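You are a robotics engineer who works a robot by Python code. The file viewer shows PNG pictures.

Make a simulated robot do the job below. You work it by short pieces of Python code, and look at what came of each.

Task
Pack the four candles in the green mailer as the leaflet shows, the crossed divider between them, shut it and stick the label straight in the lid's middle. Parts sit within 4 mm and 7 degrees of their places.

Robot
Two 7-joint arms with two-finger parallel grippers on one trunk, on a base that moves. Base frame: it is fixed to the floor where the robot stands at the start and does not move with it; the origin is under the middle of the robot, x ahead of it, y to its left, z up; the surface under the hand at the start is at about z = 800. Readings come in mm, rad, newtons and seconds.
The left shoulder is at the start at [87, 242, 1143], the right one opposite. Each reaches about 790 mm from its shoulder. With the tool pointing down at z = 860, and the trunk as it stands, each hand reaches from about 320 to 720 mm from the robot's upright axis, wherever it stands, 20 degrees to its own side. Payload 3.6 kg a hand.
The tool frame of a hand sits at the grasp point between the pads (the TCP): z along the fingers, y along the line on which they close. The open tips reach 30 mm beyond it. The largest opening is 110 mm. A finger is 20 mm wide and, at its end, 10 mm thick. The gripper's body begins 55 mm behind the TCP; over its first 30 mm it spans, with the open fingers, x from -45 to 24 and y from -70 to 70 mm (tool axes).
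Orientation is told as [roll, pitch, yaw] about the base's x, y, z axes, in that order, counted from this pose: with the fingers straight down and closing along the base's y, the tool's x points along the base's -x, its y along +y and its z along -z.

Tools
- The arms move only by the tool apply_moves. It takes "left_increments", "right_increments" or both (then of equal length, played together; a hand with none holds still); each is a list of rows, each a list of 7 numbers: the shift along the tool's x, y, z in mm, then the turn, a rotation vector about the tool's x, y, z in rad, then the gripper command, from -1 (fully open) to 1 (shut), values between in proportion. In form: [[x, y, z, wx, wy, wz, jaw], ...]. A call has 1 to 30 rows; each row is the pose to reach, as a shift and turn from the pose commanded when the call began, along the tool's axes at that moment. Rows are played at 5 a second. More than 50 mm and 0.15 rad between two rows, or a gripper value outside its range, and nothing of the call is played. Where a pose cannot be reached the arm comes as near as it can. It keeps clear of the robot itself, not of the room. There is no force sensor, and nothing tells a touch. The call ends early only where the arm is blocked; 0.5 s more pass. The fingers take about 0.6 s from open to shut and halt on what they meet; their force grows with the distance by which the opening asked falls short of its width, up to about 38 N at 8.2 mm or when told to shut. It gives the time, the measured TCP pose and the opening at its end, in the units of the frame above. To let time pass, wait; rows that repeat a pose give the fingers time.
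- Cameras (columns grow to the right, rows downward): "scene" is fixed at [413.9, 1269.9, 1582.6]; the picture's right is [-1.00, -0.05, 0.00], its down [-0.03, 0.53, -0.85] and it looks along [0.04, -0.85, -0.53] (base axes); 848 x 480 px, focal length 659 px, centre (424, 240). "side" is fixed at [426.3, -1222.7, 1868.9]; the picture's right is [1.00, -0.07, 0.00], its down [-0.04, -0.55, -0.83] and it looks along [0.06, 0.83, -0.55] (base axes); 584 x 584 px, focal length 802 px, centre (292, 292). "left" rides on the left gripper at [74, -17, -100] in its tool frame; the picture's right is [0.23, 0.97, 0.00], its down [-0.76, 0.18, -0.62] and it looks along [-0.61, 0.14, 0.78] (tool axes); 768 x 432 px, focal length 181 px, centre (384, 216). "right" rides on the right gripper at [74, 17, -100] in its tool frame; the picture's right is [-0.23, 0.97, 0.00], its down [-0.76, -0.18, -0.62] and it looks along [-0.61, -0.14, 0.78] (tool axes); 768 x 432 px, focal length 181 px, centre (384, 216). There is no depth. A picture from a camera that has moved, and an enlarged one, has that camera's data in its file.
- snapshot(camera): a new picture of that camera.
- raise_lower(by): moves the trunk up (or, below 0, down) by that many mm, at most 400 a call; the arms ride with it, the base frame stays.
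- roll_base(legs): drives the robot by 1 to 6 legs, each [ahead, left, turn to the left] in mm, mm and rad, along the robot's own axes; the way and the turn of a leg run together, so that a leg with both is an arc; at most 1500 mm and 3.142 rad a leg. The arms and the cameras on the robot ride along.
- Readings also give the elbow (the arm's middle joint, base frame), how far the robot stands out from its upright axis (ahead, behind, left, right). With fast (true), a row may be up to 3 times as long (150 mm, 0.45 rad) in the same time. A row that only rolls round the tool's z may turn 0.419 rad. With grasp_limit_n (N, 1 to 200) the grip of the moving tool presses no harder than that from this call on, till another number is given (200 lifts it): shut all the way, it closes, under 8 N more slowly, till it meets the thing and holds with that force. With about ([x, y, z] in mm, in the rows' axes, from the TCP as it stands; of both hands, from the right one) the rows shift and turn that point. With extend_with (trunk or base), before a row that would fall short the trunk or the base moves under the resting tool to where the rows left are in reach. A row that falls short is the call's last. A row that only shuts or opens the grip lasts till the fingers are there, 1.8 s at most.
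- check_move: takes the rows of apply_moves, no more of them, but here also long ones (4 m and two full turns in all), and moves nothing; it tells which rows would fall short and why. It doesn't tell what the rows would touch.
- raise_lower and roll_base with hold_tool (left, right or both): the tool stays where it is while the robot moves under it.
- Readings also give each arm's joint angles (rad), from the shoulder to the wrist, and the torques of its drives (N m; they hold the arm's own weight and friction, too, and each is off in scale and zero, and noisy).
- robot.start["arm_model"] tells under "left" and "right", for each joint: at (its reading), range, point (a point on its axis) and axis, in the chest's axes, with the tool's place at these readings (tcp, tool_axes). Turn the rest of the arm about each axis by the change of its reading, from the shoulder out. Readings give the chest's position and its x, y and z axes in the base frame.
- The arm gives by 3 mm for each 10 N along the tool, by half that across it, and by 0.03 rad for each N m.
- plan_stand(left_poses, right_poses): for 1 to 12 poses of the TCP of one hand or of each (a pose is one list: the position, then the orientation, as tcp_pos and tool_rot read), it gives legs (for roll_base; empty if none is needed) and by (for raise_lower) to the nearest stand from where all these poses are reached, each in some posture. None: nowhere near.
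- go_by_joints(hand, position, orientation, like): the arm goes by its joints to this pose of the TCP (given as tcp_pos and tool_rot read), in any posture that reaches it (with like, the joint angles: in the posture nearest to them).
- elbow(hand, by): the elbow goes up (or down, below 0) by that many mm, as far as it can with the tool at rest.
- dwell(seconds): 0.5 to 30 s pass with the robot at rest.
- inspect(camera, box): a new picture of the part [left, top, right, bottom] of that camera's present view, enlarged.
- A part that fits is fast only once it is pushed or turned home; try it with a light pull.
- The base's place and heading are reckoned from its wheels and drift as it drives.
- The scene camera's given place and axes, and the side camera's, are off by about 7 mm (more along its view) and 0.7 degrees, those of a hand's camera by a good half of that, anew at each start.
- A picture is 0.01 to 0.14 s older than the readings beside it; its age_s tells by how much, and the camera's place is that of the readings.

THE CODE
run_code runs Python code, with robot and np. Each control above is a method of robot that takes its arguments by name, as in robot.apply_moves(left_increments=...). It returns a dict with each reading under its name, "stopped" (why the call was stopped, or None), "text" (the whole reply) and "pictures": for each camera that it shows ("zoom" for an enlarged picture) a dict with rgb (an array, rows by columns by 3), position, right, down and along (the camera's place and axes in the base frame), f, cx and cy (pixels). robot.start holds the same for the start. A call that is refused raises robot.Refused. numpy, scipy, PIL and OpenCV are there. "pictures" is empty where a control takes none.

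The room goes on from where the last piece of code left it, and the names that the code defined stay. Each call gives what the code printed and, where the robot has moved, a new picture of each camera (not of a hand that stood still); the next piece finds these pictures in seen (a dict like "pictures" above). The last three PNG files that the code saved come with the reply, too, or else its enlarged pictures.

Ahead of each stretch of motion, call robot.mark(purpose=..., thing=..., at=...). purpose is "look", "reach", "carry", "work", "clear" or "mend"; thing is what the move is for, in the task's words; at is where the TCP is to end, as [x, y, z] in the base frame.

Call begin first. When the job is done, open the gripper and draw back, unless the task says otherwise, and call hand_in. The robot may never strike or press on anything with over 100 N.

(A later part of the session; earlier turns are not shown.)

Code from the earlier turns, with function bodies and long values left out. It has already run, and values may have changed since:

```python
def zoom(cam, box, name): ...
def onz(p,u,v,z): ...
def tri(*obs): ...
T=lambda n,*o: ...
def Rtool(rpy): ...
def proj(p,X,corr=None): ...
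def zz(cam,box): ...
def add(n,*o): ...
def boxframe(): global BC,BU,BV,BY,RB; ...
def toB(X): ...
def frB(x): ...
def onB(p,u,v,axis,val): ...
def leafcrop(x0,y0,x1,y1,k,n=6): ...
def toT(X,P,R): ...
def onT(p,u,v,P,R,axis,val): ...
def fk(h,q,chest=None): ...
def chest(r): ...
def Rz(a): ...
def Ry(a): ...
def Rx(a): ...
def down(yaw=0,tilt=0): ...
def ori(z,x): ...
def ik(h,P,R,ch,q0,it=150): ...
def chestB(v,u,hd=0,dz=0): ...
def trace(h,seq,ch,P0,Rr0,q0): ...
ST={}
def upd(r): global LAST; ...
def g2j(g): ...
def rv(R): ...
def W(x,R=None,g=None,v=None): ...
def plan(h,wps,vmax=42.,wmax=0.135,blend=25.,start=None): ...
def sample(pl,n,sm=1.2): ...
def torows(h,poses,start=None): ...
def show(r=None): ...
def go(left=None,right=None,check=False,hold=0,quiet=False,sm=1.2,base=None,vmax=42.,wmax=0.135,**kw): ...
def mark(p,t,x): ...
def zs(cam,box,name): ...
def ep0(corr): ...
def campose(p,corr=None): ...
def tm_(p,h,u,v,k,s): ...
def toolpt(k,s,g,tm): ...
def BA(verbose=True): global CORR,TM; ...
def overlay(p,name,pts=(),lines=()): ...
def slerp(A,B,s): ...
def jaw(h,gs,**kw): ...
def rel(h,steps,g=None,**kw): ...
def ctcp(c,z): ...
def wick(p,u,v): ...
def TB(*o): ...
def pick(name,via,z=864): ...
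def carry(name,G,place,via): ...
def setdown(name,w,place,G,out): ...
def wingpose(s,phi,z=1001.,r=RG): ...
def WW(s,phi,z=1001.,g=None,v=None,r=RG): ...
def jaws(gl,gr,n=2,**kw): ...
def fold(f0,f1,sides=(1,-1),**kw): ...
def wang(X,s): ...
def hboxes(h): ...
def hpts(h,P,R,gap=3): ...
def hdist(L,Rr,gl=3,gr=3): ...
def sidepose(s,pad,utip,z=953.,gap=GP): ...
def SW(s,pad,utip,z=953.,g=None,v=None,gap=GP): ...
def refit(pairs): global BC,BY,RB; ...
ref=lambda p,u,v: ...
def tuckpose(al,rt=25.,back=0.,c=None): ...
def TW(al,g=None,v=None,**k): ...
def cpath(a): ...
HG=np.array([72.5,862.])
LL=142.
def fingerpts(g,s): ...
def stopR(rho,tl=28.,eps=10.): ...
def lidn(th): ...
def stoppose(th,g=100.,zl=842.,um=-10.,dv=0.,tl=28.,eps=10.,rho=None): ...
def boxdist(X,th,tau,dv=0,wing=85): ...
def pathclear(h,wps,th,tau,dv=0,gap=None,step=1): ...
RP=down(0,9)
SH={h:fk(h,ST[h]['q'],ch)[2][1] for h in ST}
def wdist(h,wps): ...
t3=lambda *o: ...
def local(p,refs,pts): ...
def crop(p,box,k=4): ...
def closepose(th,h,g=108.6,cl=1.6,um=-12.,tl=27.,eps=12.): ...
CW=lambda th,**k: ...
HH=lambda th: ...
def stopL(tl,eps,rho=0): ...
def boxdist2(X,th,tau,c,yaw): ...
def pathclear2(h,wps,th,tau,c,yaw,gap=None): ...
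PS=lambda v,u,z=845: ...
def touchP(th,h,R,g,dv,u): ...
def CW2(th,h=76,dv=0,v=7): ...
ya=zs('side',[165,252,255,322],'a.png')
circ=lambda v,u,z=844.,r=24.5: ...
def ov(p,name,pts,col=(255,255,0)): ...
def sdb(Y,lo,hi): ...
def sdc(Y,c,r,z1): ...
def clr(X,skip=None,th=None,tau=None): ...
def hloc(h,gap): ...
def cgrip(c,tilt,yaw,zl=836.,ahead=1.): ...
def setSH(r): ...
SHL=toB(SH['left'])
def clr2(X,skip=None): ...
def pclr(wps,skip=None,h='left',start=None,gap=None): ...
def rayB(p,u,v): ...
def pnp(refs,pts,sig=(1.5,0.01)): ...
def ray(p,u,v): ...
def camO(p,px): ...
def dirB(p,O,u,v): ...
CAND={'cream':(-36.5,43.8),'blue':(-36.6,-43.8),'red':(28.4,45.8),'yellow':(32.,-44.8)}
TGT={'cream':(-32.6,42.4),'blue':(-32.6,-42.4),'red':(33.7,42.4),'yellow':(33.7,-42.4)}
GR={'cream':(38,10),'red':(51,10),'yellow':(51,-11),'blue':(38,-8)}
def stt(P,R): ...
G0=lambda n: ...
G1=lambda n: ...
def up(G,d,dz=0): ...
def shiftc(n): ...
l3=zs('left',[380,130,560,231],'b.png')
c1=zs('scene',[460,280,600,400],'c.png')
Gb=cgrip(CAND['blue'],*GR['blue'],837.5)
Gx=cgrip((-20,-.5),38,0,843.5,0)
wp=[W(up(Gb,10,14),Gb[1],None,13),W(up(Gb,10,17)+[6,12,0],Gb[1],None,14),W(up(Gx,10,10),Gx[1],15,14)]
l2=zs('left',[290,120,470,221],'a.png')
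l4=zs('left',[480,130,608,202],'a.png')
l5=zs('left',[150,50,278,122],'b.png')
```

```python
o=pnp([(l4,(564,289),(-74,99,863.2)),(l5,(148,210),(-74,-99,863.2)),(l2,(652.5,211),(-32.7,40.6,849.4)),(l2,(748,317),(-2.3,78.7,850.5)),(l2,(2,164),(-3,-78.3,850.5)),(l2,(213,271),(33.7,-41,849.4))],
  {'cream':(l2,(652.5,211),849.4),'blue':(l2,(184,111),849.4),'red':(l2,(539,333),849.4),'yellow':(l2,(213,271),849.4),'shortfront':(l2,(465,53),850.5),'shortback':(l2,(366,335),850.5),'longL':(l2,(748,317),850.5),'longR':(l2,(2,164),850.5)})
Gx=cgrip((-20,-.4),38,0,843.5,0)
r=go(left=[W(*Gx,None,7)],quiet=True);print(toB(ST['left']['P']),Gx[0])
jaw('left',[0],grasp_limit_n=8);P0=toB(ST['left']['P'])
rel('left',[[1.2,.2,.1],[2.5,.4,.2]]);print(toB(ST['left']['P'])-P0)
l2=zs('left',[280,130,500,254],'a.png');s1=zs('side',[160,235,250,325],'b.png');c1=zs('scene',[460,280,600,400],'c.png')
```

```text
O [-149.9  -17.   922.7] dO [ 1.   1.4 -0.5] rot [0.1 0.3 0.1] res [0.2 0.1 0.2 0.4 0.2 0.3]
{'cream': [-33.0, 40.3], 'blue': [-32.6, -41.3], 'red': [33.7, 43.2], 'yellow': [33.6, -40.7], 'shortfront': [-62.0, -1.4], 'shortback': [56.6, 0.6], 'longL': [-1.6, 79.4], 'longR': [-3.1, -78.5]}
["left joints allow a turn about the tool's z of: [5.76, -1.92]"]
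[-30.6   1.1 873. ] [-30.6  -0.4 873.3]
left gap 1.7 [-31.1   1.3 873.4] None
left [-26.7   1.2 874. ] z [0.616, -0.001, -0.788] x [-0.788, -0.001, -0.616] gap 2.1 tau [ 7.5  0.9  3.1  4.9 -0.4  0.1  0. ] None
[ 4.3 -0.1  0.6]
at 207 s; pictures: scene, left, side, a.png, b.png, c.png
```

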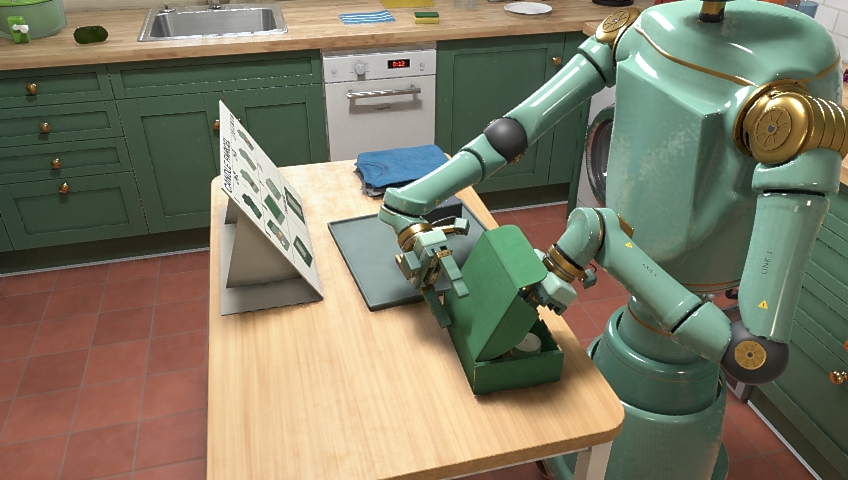

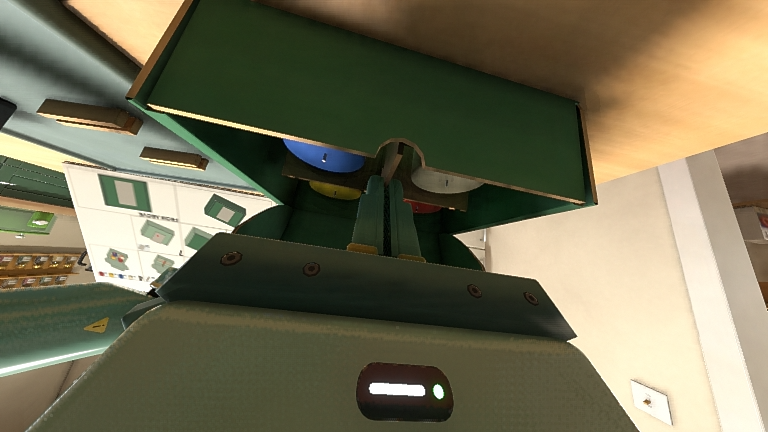

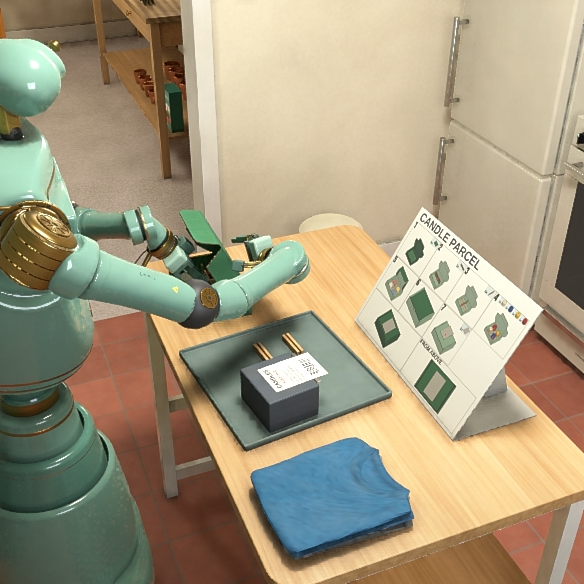

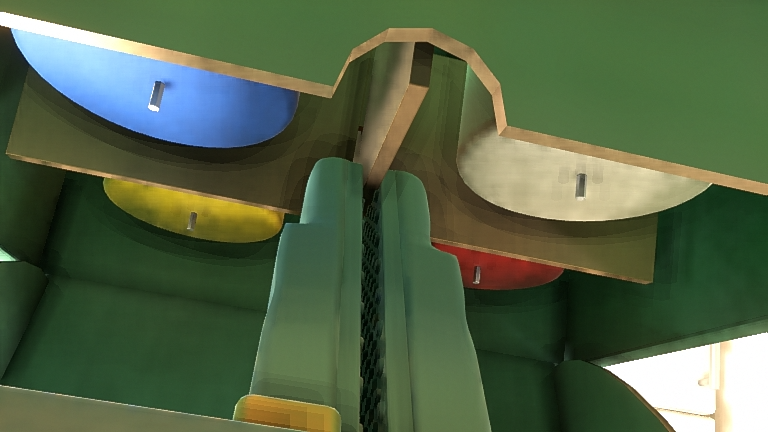

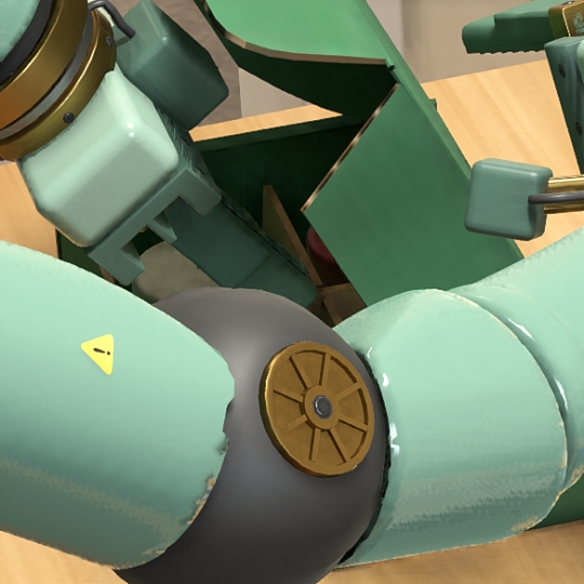

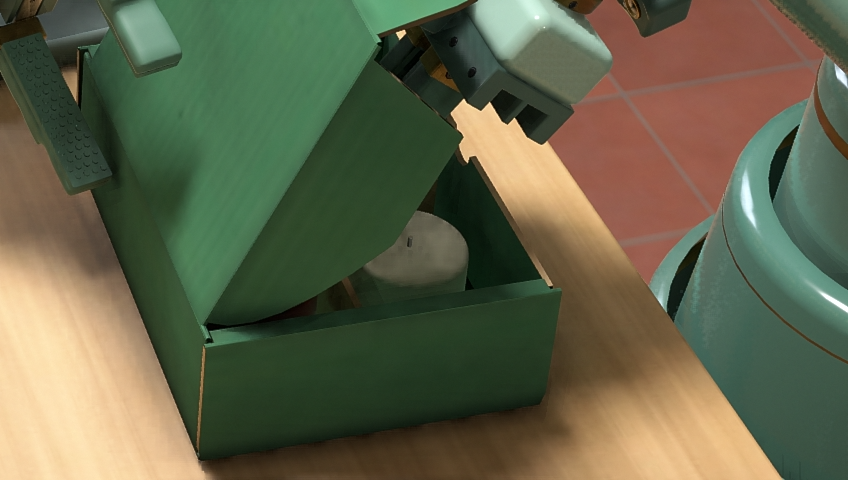

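```python
print('side longL',onB(s1,266,186,2,850.5),'before',onB(ya,220,143,2,850.5))
print('scene long',onB(c1,346,280,2,850.5),onB(c1,357,305,2,850.5))
o=pnp([(l2,(580.5,197),(-32.8,40.5,849.4)),(l2,(154.5,108),(-32.6,-41.4,849.4)),(l2,(476,282),(33.7,43.2,849.4)),(l2,(191,228),(33.6,-40.8,849.4))],
  {'shortfront':(l2,(419,85),850.5),'longL':(l2,(651,283),850.5),'longR':(l2,(7,154),850.5)})
```

```text
side longL [  2.4  79.1 850.5] before [ -2.8  79.  850.5]
scene long [  2.7  60.9 850.5] [  3.3  76.  850.5]
O [-141.   -14.4  903. ] dO [0.6 0.  0.7] rot [0.  0.2 0.1] res [0.2 0.1 0.2 0.1]
{'shortfront': [-59.5, 0.7], 'longL': [3.4, 80.0], 'longR': [1.4, -78.1]}
at 207 s; pictures: none, as the robot has not moved
```

```python
P0=toB(ST['left']['P']);rel('left',[[-1.,-.3,-.2],[-1.7,-.6,-.4]]);print(toB(ST['left']['P'])-P0)
l2=zs('left',[280,130,500,254],'a.png');s1=zs('side',[160,235,250,325],'b.png')
```

```text
left [-29.7   0.1 873.2] z [0.618, -0.001, -0.786] x [-0.786, -0.001, -0.618] gap 2.1 tau [ 6.8  1.   3.   4.9 -0.5 -0.   0.1] None
[-2.9 -1.1 -0.8]
at 208 s; pictures: scene, side, a.png, b.png
```

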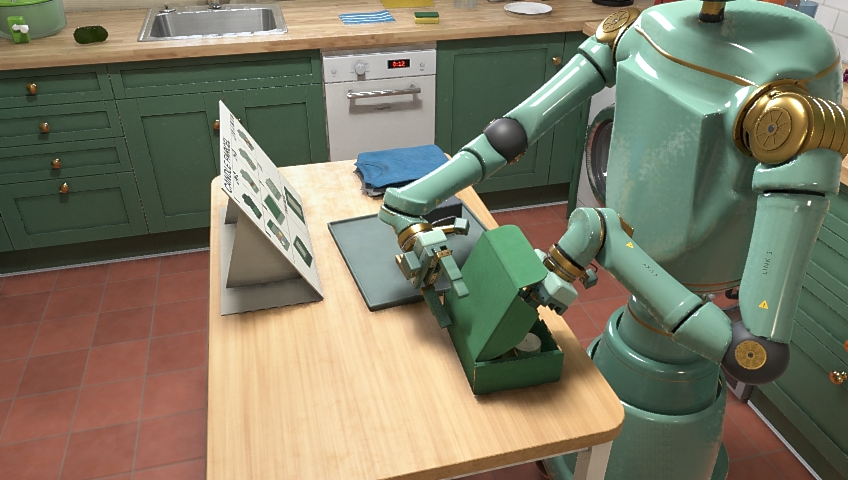

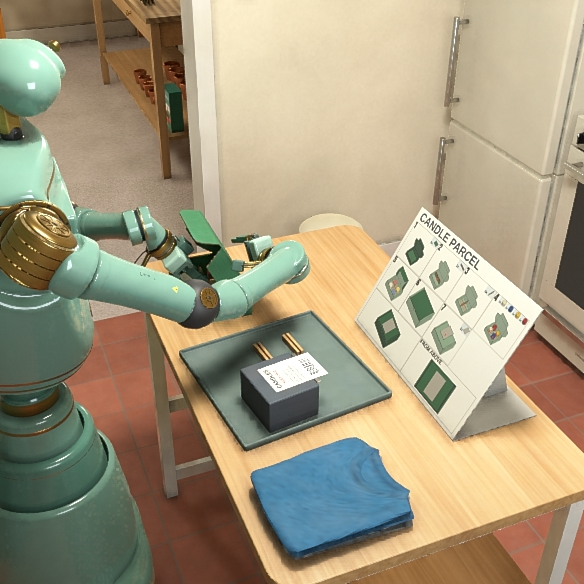

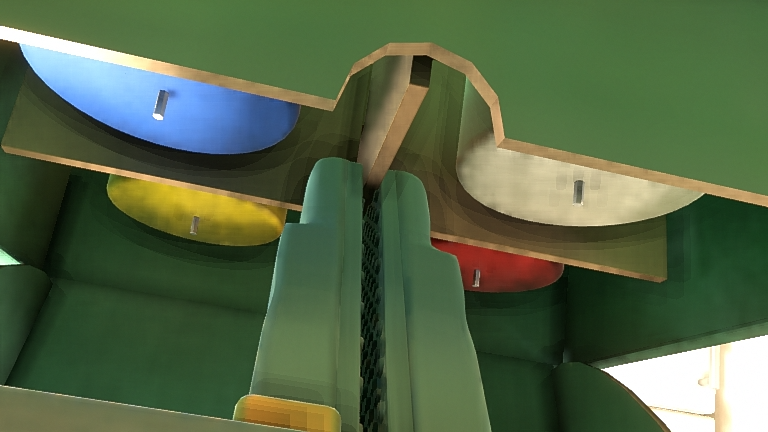

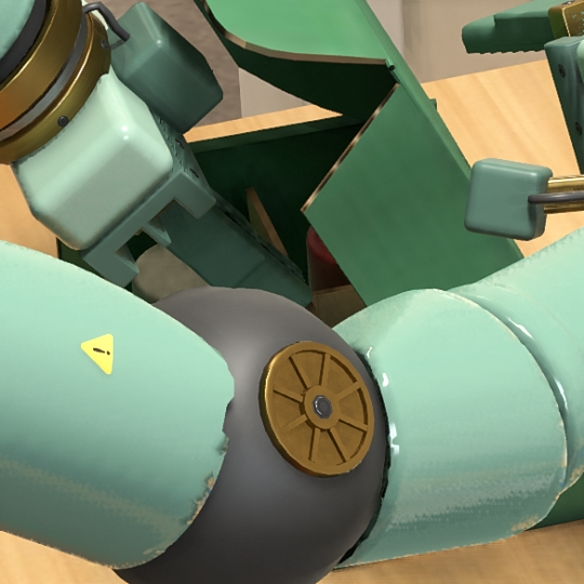

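```python
print('side longL',onB(s1,250,190,2,850.5))
o=pnp([(l2,(578,203),(-32.8,40.5,849.4)),(l2,(158.5,116),(-32.6,-41.4,849.4)),(l2,(475.5,285),(33.7,43.2,849.4)),(l2,(194,232),(33.6,-40.8,849.4))],
  {'shortfront':(l2,(417,86),850.5),'longL':(l2,(664,279),850.5),'longR':(l2,(2,149),850.5)})
c1=zs('scene',[500,325,560,365],'a.png');s2=zs('side',[185,255,225,295],'b.png')
```

```text
side longL [ -3.9  78.3 850.5]
O [-143.4  -15.5  903.5] dO [0.8 0.6 0. ] rot [0.1 0.3 0.1] res [0.2 0.1 0.2 0.1]
{'shortfront': [-61.6, -0.2], 'longL': [-4.0, 79.4], 'longR': [-4.0, -78.6]}
at 208 s; pictures: a.png, b.png
```

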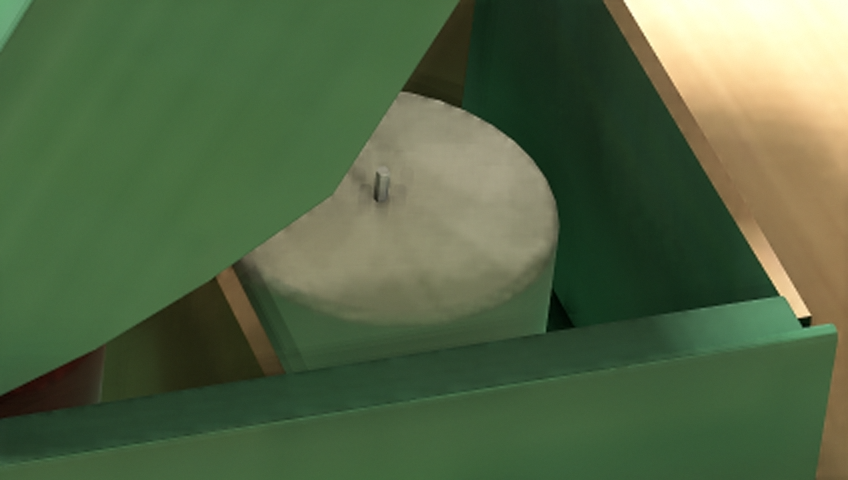

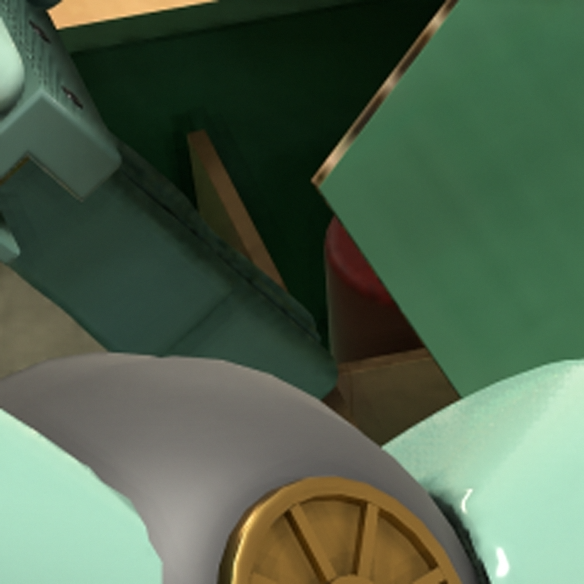

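```python
rel('left',[[.9,0,0],[1.6,0,0]])
l2=zs('left',[280,130,500,254],'a.png');s2=zs('side',[185,255,225,295],'b.png')
```

```text
left [-28.4   1.1 871.2] z [0.618, -0.001, -0.786] x [-0.786, -0.001, -0.618] gap 2.1 tau [ 7.3  1.1  2.9  4.7 -0.4 -0.  -0. ] None
at 209 s; pictures: scene, side, a.png, b.png
```

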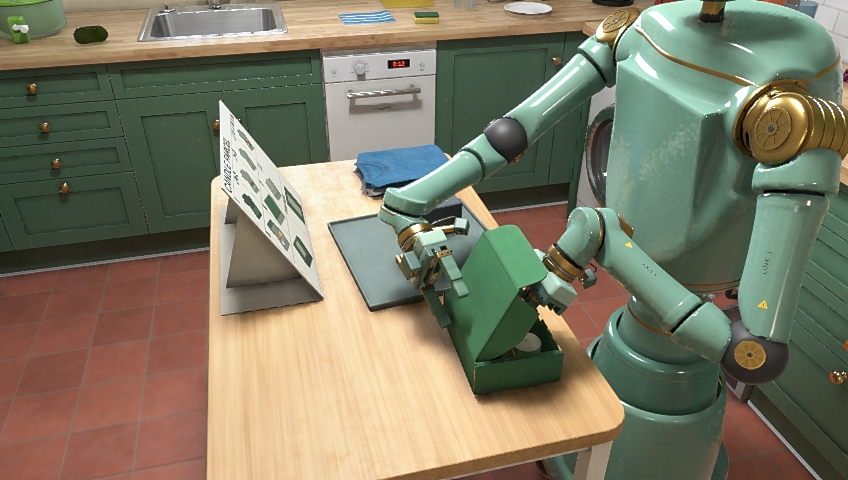

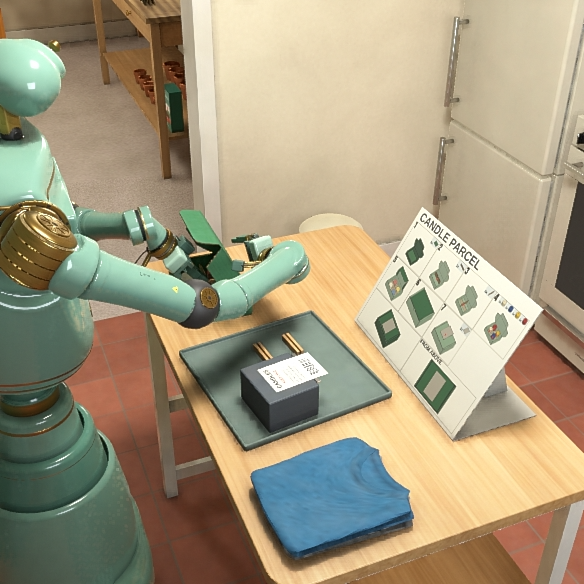

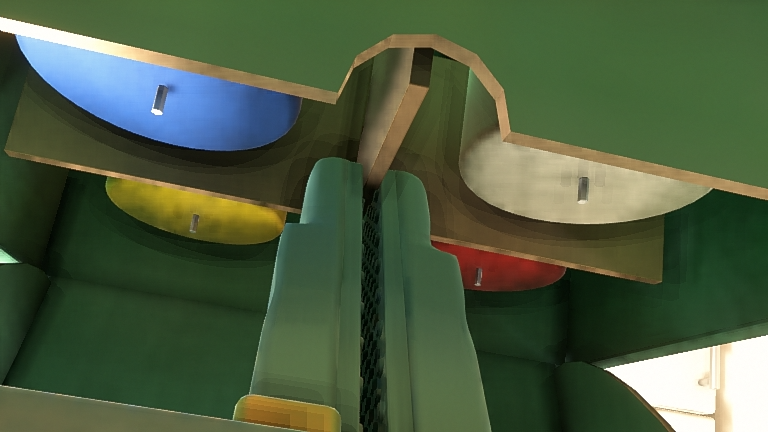

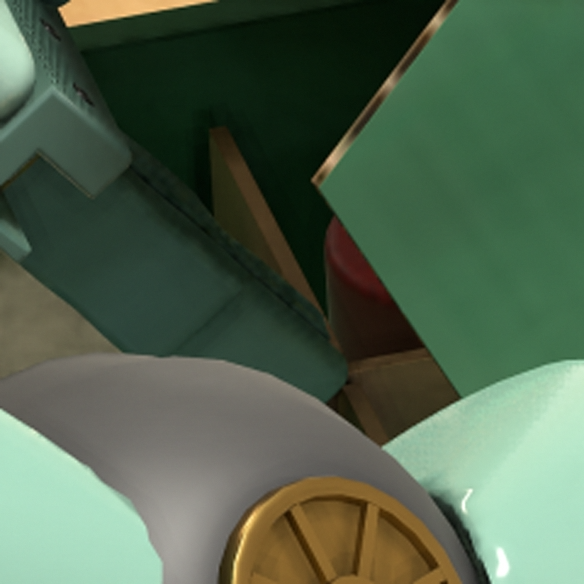

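```python
print('side longL',onB(s2,217,127,2,850.5))
HR=84
for th in(24,35,45,55,64,70,74,78):
    P_,R_,rho=closepose(th,HR,g=98.2);X=hpts('right',P_,R_,98.2);lo=fingerpts(98.2,-1)[0]@R_.T+P_;m=(np.abs(lo[:,1])<101)&(lo[:,2]<866);k=np.argmin(np.where(m,lo[:,0],999))
    Xb=X[((X-P_)@R_[:,2])<-55];print(th,P_.round(0),rho,'low',lo[k].round(0),'minz',X[:,2].min().round(0),{a:float(b) for a,b in boxdist(Xb,th,49).items()},int(np.linalg.norm(P_-190*R_[:,2]-toB(SH['right']))))
def Eh(th): t=np.radians(th);return np.array([HG[0]-LL*np.sin(t),0,HG[1]+LL*np.cos(t)])
def pushP(th,a,r=31.,off=0.,u=-6.,R=RP,rr=2.):
    t=np.radians(a);C=Eh(th)+r*np.array([-np.sin(t),0,np.cos(t)])+(1.5+rr+off)*lidn(a)
    P=C-(30-rr)*R[:,2]+(10-rr)*R[:,0];P[1]=u;return P
def afor(th,vt,L=50.): return 180-np.degrees(np.arcsin((Eh(th)[0]-vt)/L))
for th,a in((64,113),(64,130),(64,150),(64,afor(64,-65)),(69,afor(69,-65)),(74,afor(74,-65.5))):
    P=pushP(th,a);Pr,Rr_,_=closepose(th,HR,g=98.2);X=hpts('left',P,RP,.3)
    print(th,round(a,1),P.round(1),'hd',hdist((P,RP),(Pr,Rr_),.3,98.2),{k:float(v) for k,v in boxdist(X,th,a-th).items()},int(np.linalg.norm(P-190*RP[:,2]-SHL)))
Px,Rx_=toB(ST['left']['P']),down(0,38)
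wo=[W(Px+[-8,0,18],Rx_,None,13),W((-72,0,915),down(0,31),4,28),W((-120,-6,955),down(0,5),0,30)]
pclr(wo,gap=12);go(left=wo,check=True)
X=hpts('left',np.array([-120,-6,955.]),down(0,5),.3);print([float(boxdist(X,th,49)['tuck']) for th in range(26,66,4)])
```

```text
side longL [ -0.2  79.8 850.5]
24 [ 73. -38. 909.] -21.0 low [ 78. -35. 851.] minz 843.0 {'body': 24.1, 'lid': 16.9, 'wings': 17.9, 'tuck': 27.4, 'minz': 875.1} 555
35 [ 65. -38. 906.] -30.0 low [ 78. -32. 849.] minz 840.0 {'body': 21.5, 'lid': 20.8, 'wings': 21.0, 'tuck': 35.2, 'minz': 871.1} 550
45 [ 59. -38. 901.] -37.75 low [ 77. -30. 845.] minz 838.0 {'body': 18.4, 'lid': 22.5, 'wings': 21.4, 'tuck': 42.2, 'minz': 867.0} 547
55 [ 53. -38. 894.] -45.5 low [ 78. -27. 842.] minz 834.0 {'body': 14.6, 'lid': 21.7, 'wings': 20.3, 'tuck': 48.9, 'minz': 862.7} 545
64 [ 49. -38. 887.] -51.5 low [ 77. -25. 838.] minz 830.0 {'body': 9.8, 'lid': 18.2, 'wings': 17.9, 'tuck': 54.8, 'minz': 857.8} 544
70 [ 47. -38. 882.] -55.25 low [ 78. -23. 834.] minz 827.0 {'body': 6.8, 'lid': 15.6, 'wings': 16.1, 'tuck': 58.4, 'minz': 854.2} 545
74 [ 45. -38. 878.] -57.5 low [ 78. -22. 831.] minz 825.0 {'body': 3.8, 'lid': 13.6, 'wings': 14.4, 'tuck': 60.7, 'minz': 851.5} 546
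78 [ 44. -38. 874.] -59.5 low [ 78. -21. 828.] minz 822.0 {'body': 2.6, 'lid': 11.5, 'wings': 12.5, 'tuck': 62.9, 'minz': 846.4} 547
64 113 [-97.3  -6.  941.8] hd 74.8 {'body': 51.4, 'lid': 26.9, 'wings': 74.0, 'tuck': -0.4, 'minz': 910.6} 291
64 130 [-93.4  -6.  933.4] hd 70.3 {'body': 42.6, 'lid': 24.3, 'wings': 71.7, 'tuck': -0.7, 'minz': 902.2} 297
64 150 [-85.9  -6.  925.6] hd 63.2 {'body': 33.7, 'lid': 17.7, 'wings': 68.1, 'tuck': -0.8, 'minz': 894.4} 306
64 168.6 [-77.  -6. 921.] hd 55.1 {'body': 27.8, 'lid': 9.1, 'wings': 62.6, 'tuck': -0.6, 'minz': 889.8} 315
69 174.3 [-78.9  -6.  908.8] hd 54.5 {'body': 16.0, 'lid': 6.7, 'wings': 60.8, 'tuck': -0.4, 'minz': 877.6} 318
74 178.3 [-80.7  -6.  896.7] hd 54.3 {'body': 4.6, 'lid': 5.2, 'wings': 59.6, 'tuck': -0.3, 'minz': 865.5} 321
{'walls': 22.3, 'strips': 3.4, 'cand': 2.9, 'lid': 51.2, 'wings': 36.6, 'tuck': 20.0, 'table': 44.7} wrist 269 318 rows 8
8 rows: every row is in reach
[42.4, 37.7, 37.8, 42.7, 36.3, 28.5, 22.4, 15.8, 10.5, 15.6]
at 209 s; pictures: scene, side
```

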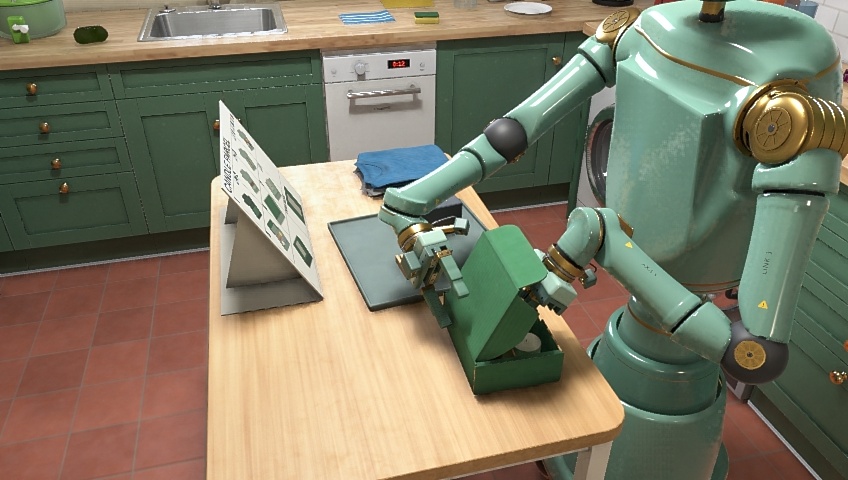

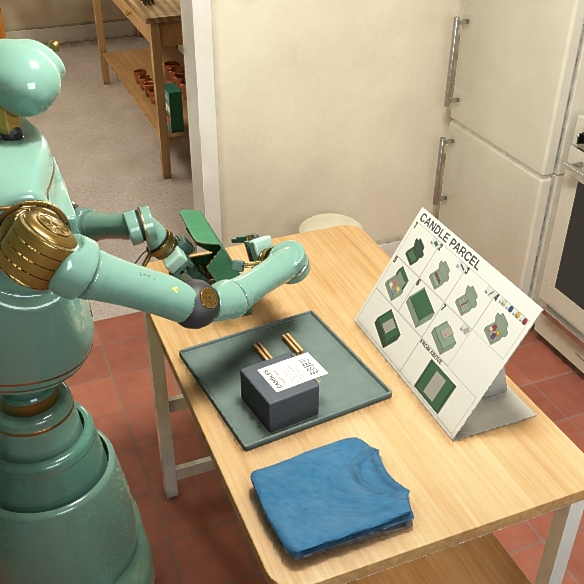

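```python
mark('clear','crossed divider',(-120,-14,955))
jaw('left',[12,12],grasp_limit_n=200)
wo=[W(Px+[-8,0,19],Rx_,None,13),W((-72,-5,915),down(0,31),None,28),W((-121,-14,955),down(0,5),0,30)]
r=go(left=wo,right=[CW2(22,HR,0,4)])
l2=zs('left',[250,100,520,252],'a.png')
```

```text
left gap 12.0 [-28.5   0.6 873.6] None
["left joints allow a turn about the tool's z of: [5.76, -0.524]", "right joints allow a turn about the tool's z of: [2.967, -3.491]"]
left B [-121.2  -14.7  954.3] z [0.085, 0.001, -0.996] x [-0.996, 0.001, -0.085] gap 0.2 q [0.96, 0.56, -1.12, 2.37, 2.13, -2.64, 2.6] elb [-172.  249. 1037.]
right B [ 73.4 -37.2 909.9] z [-0.206, 0.872, -0.444] x [-0.922, -0.324, -0.209] gap 98.2 q [0.95, 0.06, -0.86, 0.98, 2.09, -1.39, 0.37] elb [-123. -370. 1016.]
t 211.8 stopped None
at 212 s; pictures: scene, right, left, side, a.png
```

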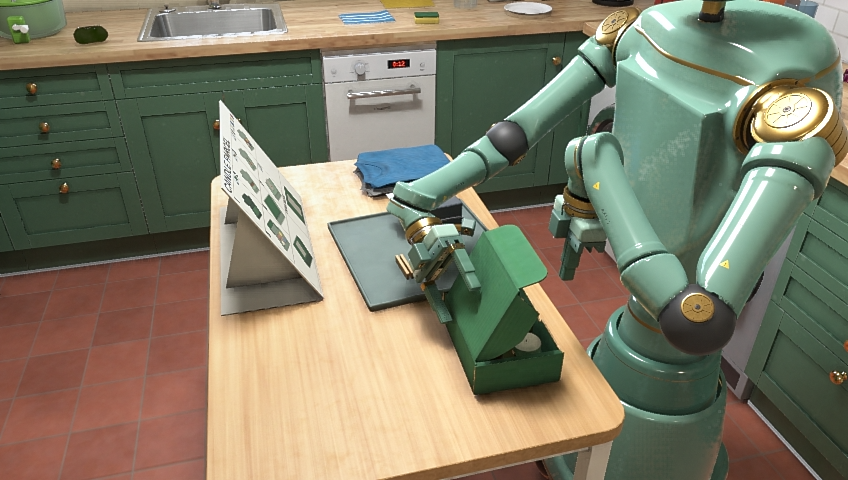

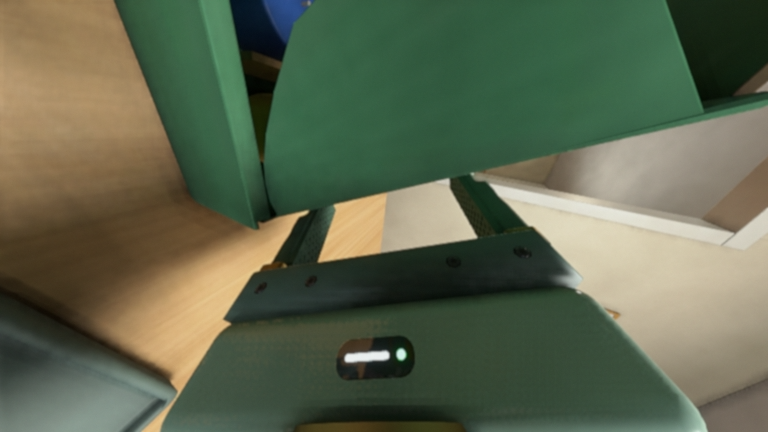

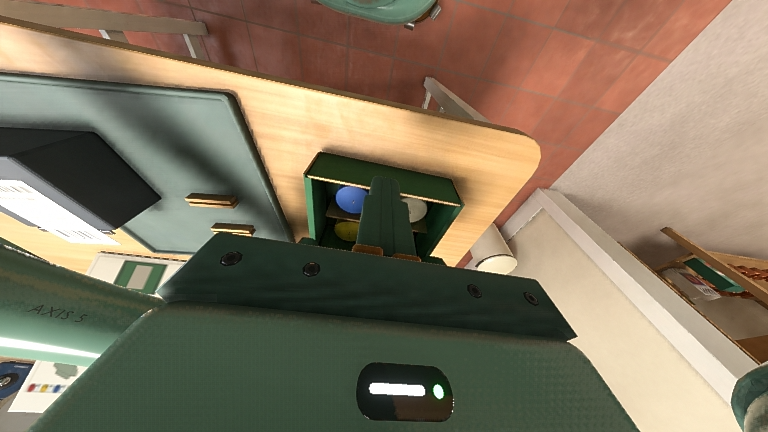

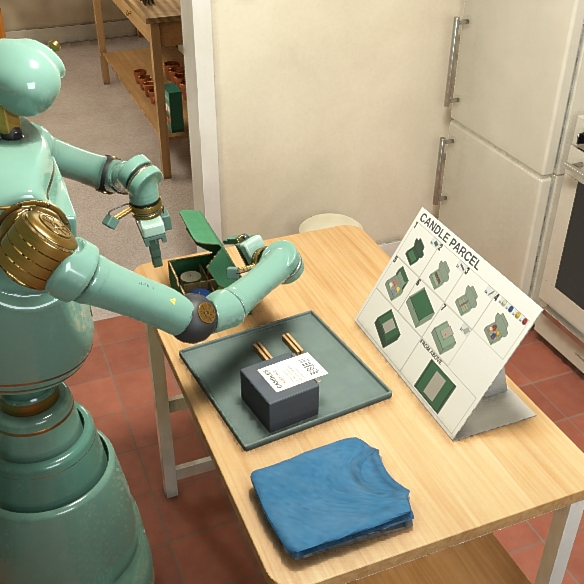

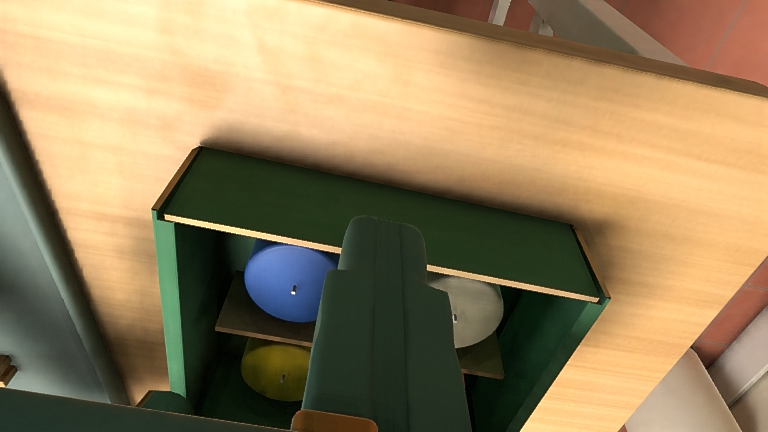

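```python
o=pnp([(l2,(609,299),(-74,99,863.2)),(l2,(152,210),(-74,-99,863.2)),(l2,(199,147),(-74,-99,801.5)),(l2,(574,225),(-74,99,801.5))],
  {'cream':(l2,(454.5,320),849.4),'blue':(l2,(293,293),849.4),'yellow':(l2,(282,382),849.4),'longL':(l2,(502,378),850.5),'longR':(l2,(216,330),850.5)})
wp=[CW2(th,h,0,6) for th,h in((28,84),(34,84),(40,83.7),(46,83.5),(52,83.3),(58,83.1),(64,83))]
mark('work','mailer lid (fold it shut)',toB(wp[-1][0]))
r=go(right=wp)
z1=zs('side',[150,225,270,345],'a.png'); z2=zs('scene',[430,260,610,410],'b.png');l2=zs('left',[250,100,520,252],'c.png')
```

```text
O [-198.4  -30.7 1042.4] dO [0.  1.5 1.4] rot [-0.   0.5 -0.1] res [0.  0.8 0.9 0.3]
{'cream': [-34.1, 40.5], 'blue': [-32.9, -41.3], 'yellow': [34.9, -41.0], 'longL': [0.7, 79.4], 'longR': [0.3, -78.0]}
["right joints allow a turn about the tool's z of: [3.665, -2.793]"]
left B [-121.2  -14.9  954.3] z [0.085, 0.001, -0.996] x [-0.996, 0.001, -0.085] gap 0.2 q [0.96, 0.56, -1.12, 2.37, 2.13, -2.64, 2.6] elb [-172.  249. 1037.]
right B [ 49.8 -39.9 886.3] z [-0.2, 0.876, -0.44] x [-0.621, -0.46, -0.634] gap 98.2 q [0.84, 0.07, -0.8, 1.08, 1.99, -1.39, -0.17] elb [-146. -374.  992.]
t 213.4 stopped None
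at 213 s; pictures: scene, right, side, a.png, b.png, c.png
```

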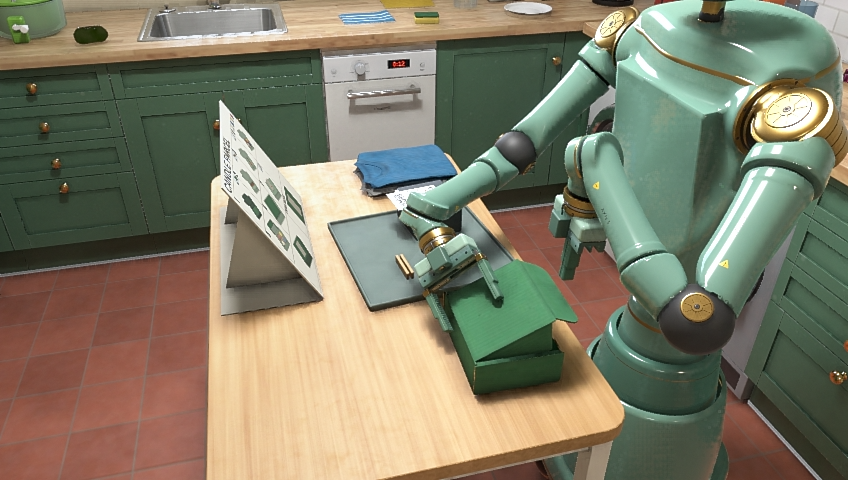

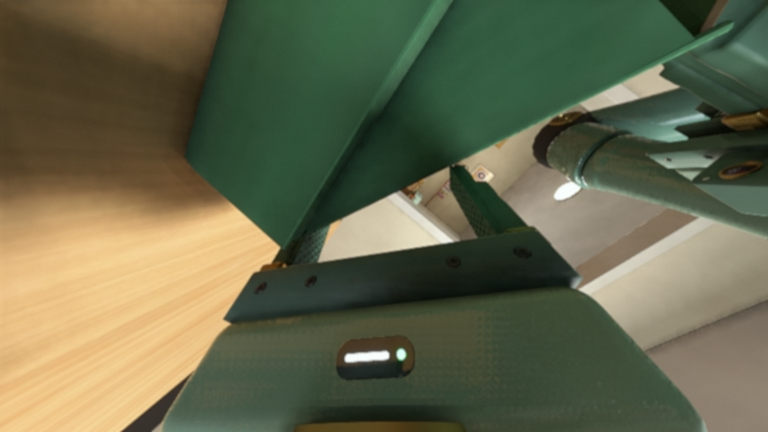

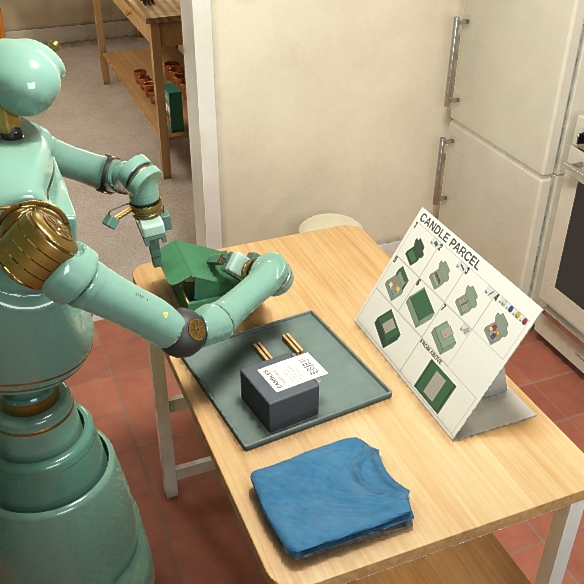

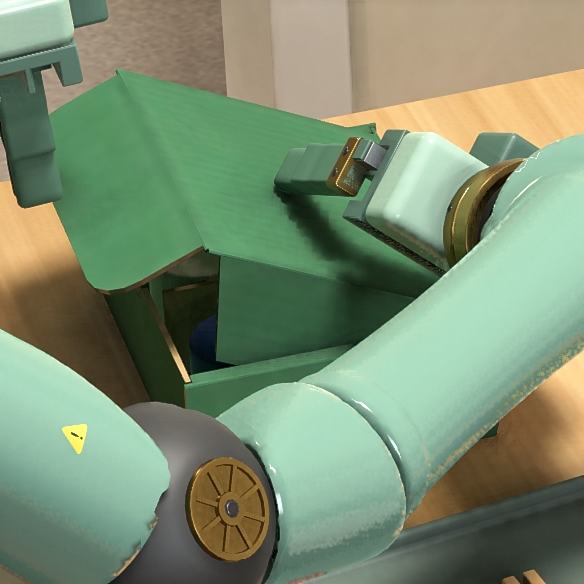

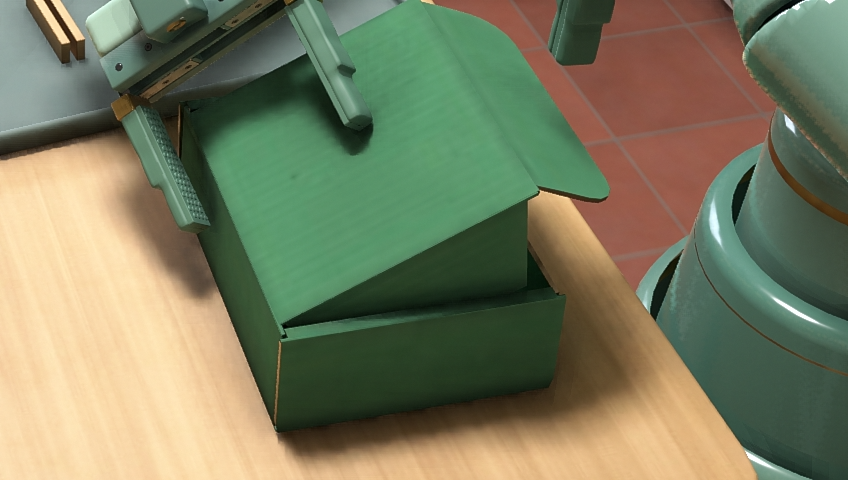

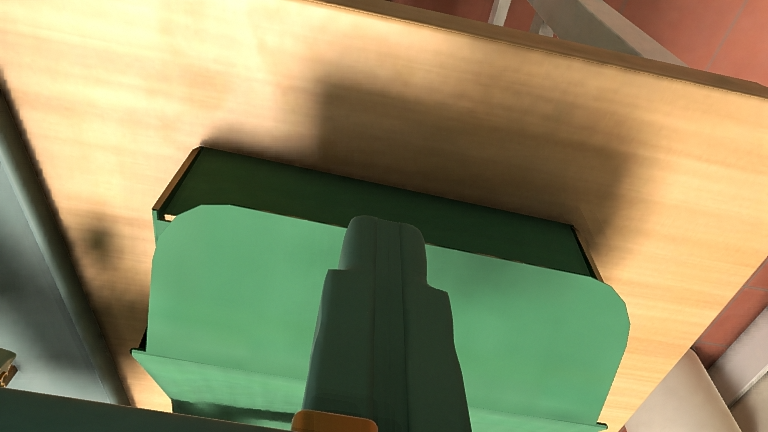

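```python
print('lidL',TB((z1,118,70),(z2,539,191)),'lidR',TB((z1,206,249),(l2,133,351)),'model',Eh(64))
print('FL',ref(z2,565,295),'BL',ref(z2,281,342),'FR',ref(z1,184,386))
print('tuck tip R',TB((z1,87,278),(l2,230,205)),'tip L',TB((z2,609,192),(l2,590,277)))
print('tuck side edge',onB(z1,135,286,1,-82),onB(z1,200,248,1,-82))
```

```text
lidL ([-56.4, 87.4, 924.8], [0.4, 0.4]) lidR ([-57.2, -87.7, 925.1], [1.4, 1.4]) model [-55.1   0.  924.2]
FL [-73.7  97.7 863.2] BL [ 74.4  99.1 863.2] FR [-73.5 -99.1 863.2]
tuck tip R ([-107.6, -61.2, 904.7], [1.5, 1.5]) tip L ([-106.0, 62.8, 896.6], [2.1, 2.1])
tuck side edge [-88.7 -82.  910.1] [-57.8 -82.  923.8]
at 213 s; pictures: none, as the robot has not moved
```

```python
aF=afor(64,-65)
wp=[W(pushP(64,114,31,12,-14)+[-2,0,0],RP,None,14)]+[W(pushP(64,a,31,0,-14),RP,None,5) for a in np.linspace(114,aF,8)]
print([toB(w[0]).round(0) for w in wp]);pathclear('left',wp[:1],64,50,gap=.3)
mark('work','mailer front flap (tuck it in)',toB(wp[-1][0]))
r=go(left=wp)
z1=zs('side',[150,235,240,325],'a.png'); z2=zs('scene',[490,280,610,400],'b.png');l2=zs('left',[230,100,560,286],'c.png')
```

```text
[array([-104.,  -14.,  952.]), array([-97., -14., 941.]), array([-96., -14., 937.]), array([-94., -14., 934.]), array([-91., -14., 930.]), array([-88., -14., 927.]), array([-85., -14., 925.]), array([-81., -14., 923.]), array([-77., -14., 921.])]
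left {'body': [68.9, 64.6, 63.1], 'lid': [47.0, 36.9, 32.3], 'wings': [79.1, 73.8, 71.6], 'tuck': [19.1, 14.4, 12.4], 'minz': [922.9, 921.6, 921.0]}
["left joints allow a turn about the tool's z of: [5.411, -0.698]"]
left B [-78.4 -15.  921.8] z [0.151, -0.002, -0.988] x [-0.988, 0.002, -0.151] gap 0.2 q [0.9, 0.56, -1.12, 2.23, 1.78, -2.42, 2.25] elb [-184.  252. 1025.]
right B [ 51.5 -38.7 885.3] z [-0.192, 0.874, -0.446] x [-0.616, -0.461, -0.639] gap 98.6 q [0.84, 0.07, -0.8, 1.08, 1.98, -1.38, -0.17] elb [-146. -374.  992.]
t 216.0 stopped None
at 216 s; pictures: scene, left, side, a.png, b.png, c.png
```

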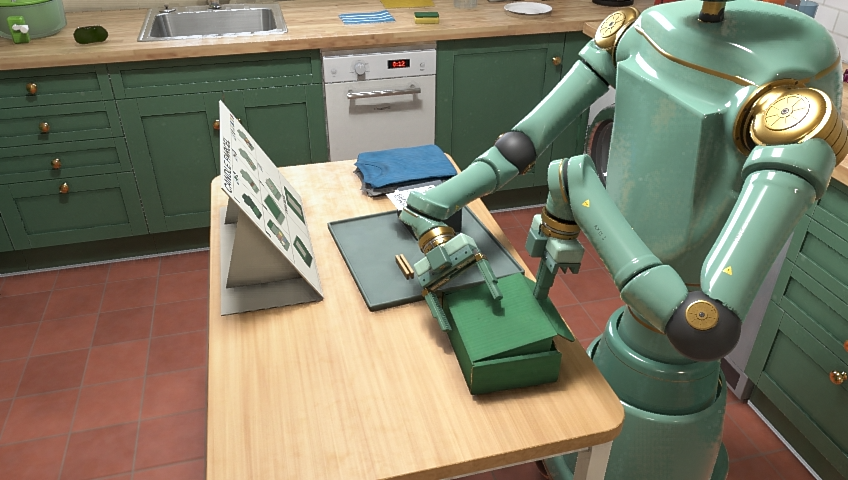

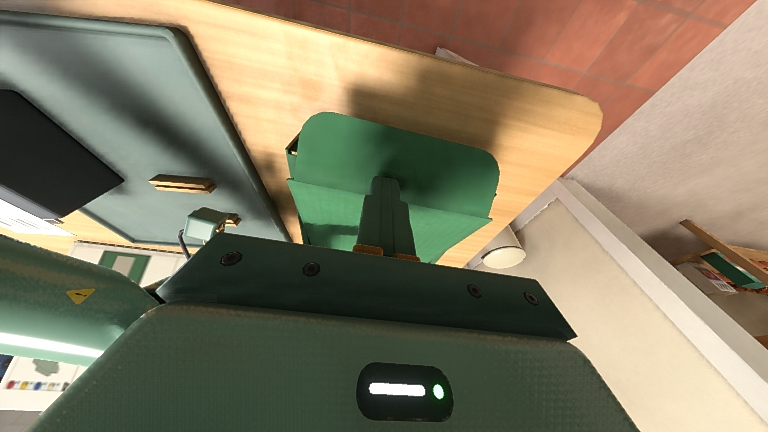

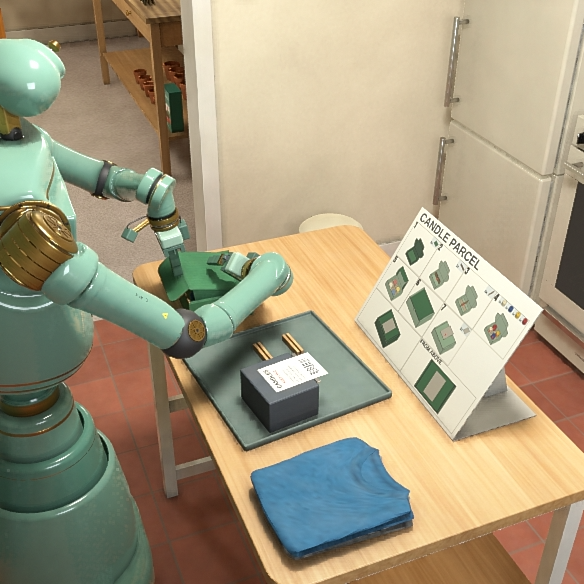

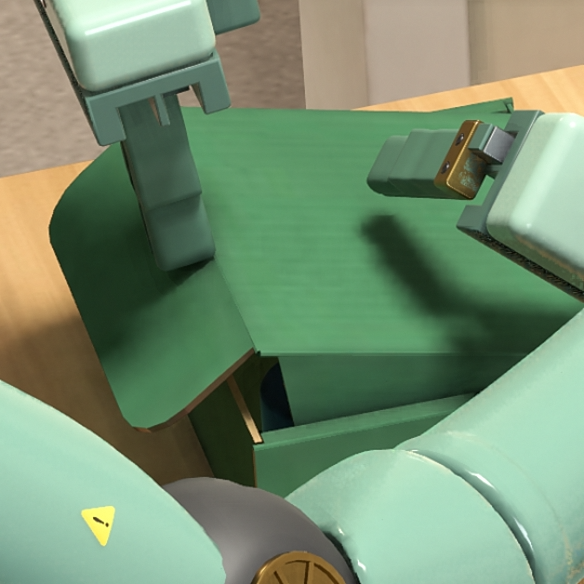

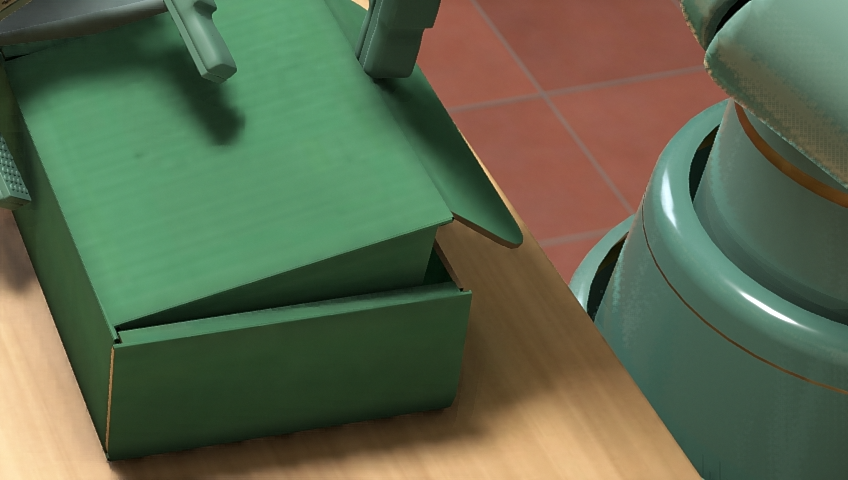

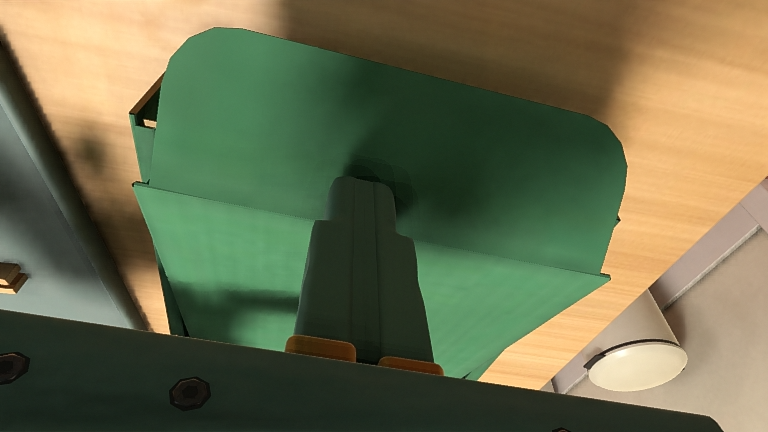

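```python
print('FL',ref(z2,471,292),'BL',ref(z2,113,347),'FR',ref(z1,254,447),'BL side',ref(z1,511,99))
print('lidL',TB((z2,451,219),(l2,611,278)),'lidR',TB((z1,259,353),(l2,133,184)))
# flap tip edge: intersect the planes seen by two cameras
def plane(p,a,b):
    o,d1=ray(p,*a);_,d2=ray(p,*b);n=np.cross(d1,d2)@RB;return n/np.linalg.norm(n),toB(o)
def line_at(pl1,pl2,u):
    A=np.array([pl1[0],pl2[0],[0,1,0]]);return np.linalg.solve(A,[pl1[0]@pl1[1],pl2[0]@pl2[1],u])
pL=plane(l2,(240,28),(585,114));pS=plane(z1,(49,240),(122,414))
for u in(-50,0,50):print('tip',line_at(pL,pS,u))
print('tuck right edge',onB(z1,172,422,1,-82),onB(z1,252,352,1,-82))
```

```text
FL [-69.4  98.7 863.2] BL [ 79.   97.8 863.2] FR [-70.3 -98.5 863.2] BL side [ 78.1  97.3 863.2]
lidL ([-62.3, 87.2, 892.9], [0.3, 0.3]) lidR ([-64.3, -88.3, 893.6], [0.4, 0.4])
tip [-106.7  -50.   857.7]
tip [-106.9    0.   859. ]
tip [-107.1   50.   860.3]
tuck right edge [-94.5 -82.  868.5] [-65.1 -82.  890.6]
at 216 s; pictures: none, as the robot has not moved
```

```python
refit([((-74,99),ref(z2,471,292)),((74,99),ref(z2,113,347)),((-74,-99),ref(z1,254,447)),((74,99),ref(z1,511,99))])
SHL=toB(SH['left']);LT=55.
def CW3(th,h=86.5,v=6,cl=-1.6):
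    P_,R_,rho=closepose(th,h,g=98.2,cl=cl);return W(P_,R_,None,v)
def sideP(th,a,ov=8.,off=0.,u=-14.,R=RP):
    t=np.radians(a);C=Eh(th)+LT*np.array([-np.sin(t),0,np.cos(t)])+1.5*lidn(a)
    P=C+(10+off)*R[:,0]-(30-ov)*R[:,2];P[1]=u;return P
print(toB(ST['right']['P']),toB(CW3(65)[0]),toB(CW3(58)[0]),toB(ST['left']['P']),sideP(58,110,8,5))
wl=[W((-86,-14,945),RP,None,9),W((-98,-14,967),RP,None,14),W((-122,-14,962),RP,None,16),W(sideP(58,110,8,5),RP,None,12)]
mark('mend','mailer front flap (tuck it in)',toB(wl[-1][0]))
r=go(left=wl,right=[CW3(58,86.5,3,-1),CW3(58.01,86.5,.002,-1)])
z1=zs('side',[140,225,240,325],'a.png'); z2=zs('scene',[490,240,620,390],'b.png');l2=zs('left',[230,100,560,286],'c.png')
```

```text
shift [ 4.  -0.7] turn -0.41 res [[-0.1, -0.2], [0.3, -0.0], [0.4, 0.7], [-0.6, -0.5]]
[ 47.8 -37.7 885.3] [ 45.9 -38.2 887. ] [ 49.1 -38.2 892.9] [-82.3 -14.9 921.8] [-118.4  -14.   939.2]
["left joints allow a turn about the tool's z of: [5.585, -0.524]", "right joints allow a turn about the tool's z of: [3.491, -2.967]"]
left B [-116.3  -13.   938.9] z [0.162, 0.008, -0.987] x [-0.987, -0.005, -0.162] gap 0.2 q [1.03, 0.61, -1.26, 2.37, 1.84, -2.39, 2.43] elb [-173.  263. 1055.]
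right B [ 48.3 -38.1 893.7] z [-0.213, 0.871, -0.442] x [-0.664, -0.461, -0.589] gap 98.1 q [0.86, 0.07, -0.81, 1.08, 2.01, -1.4, -0.08] elb [-144. -375.  995.]
t 218.9 stopped None
at 219 s; pictures: scene, right, left, side, a.png, b.png, c.png
```

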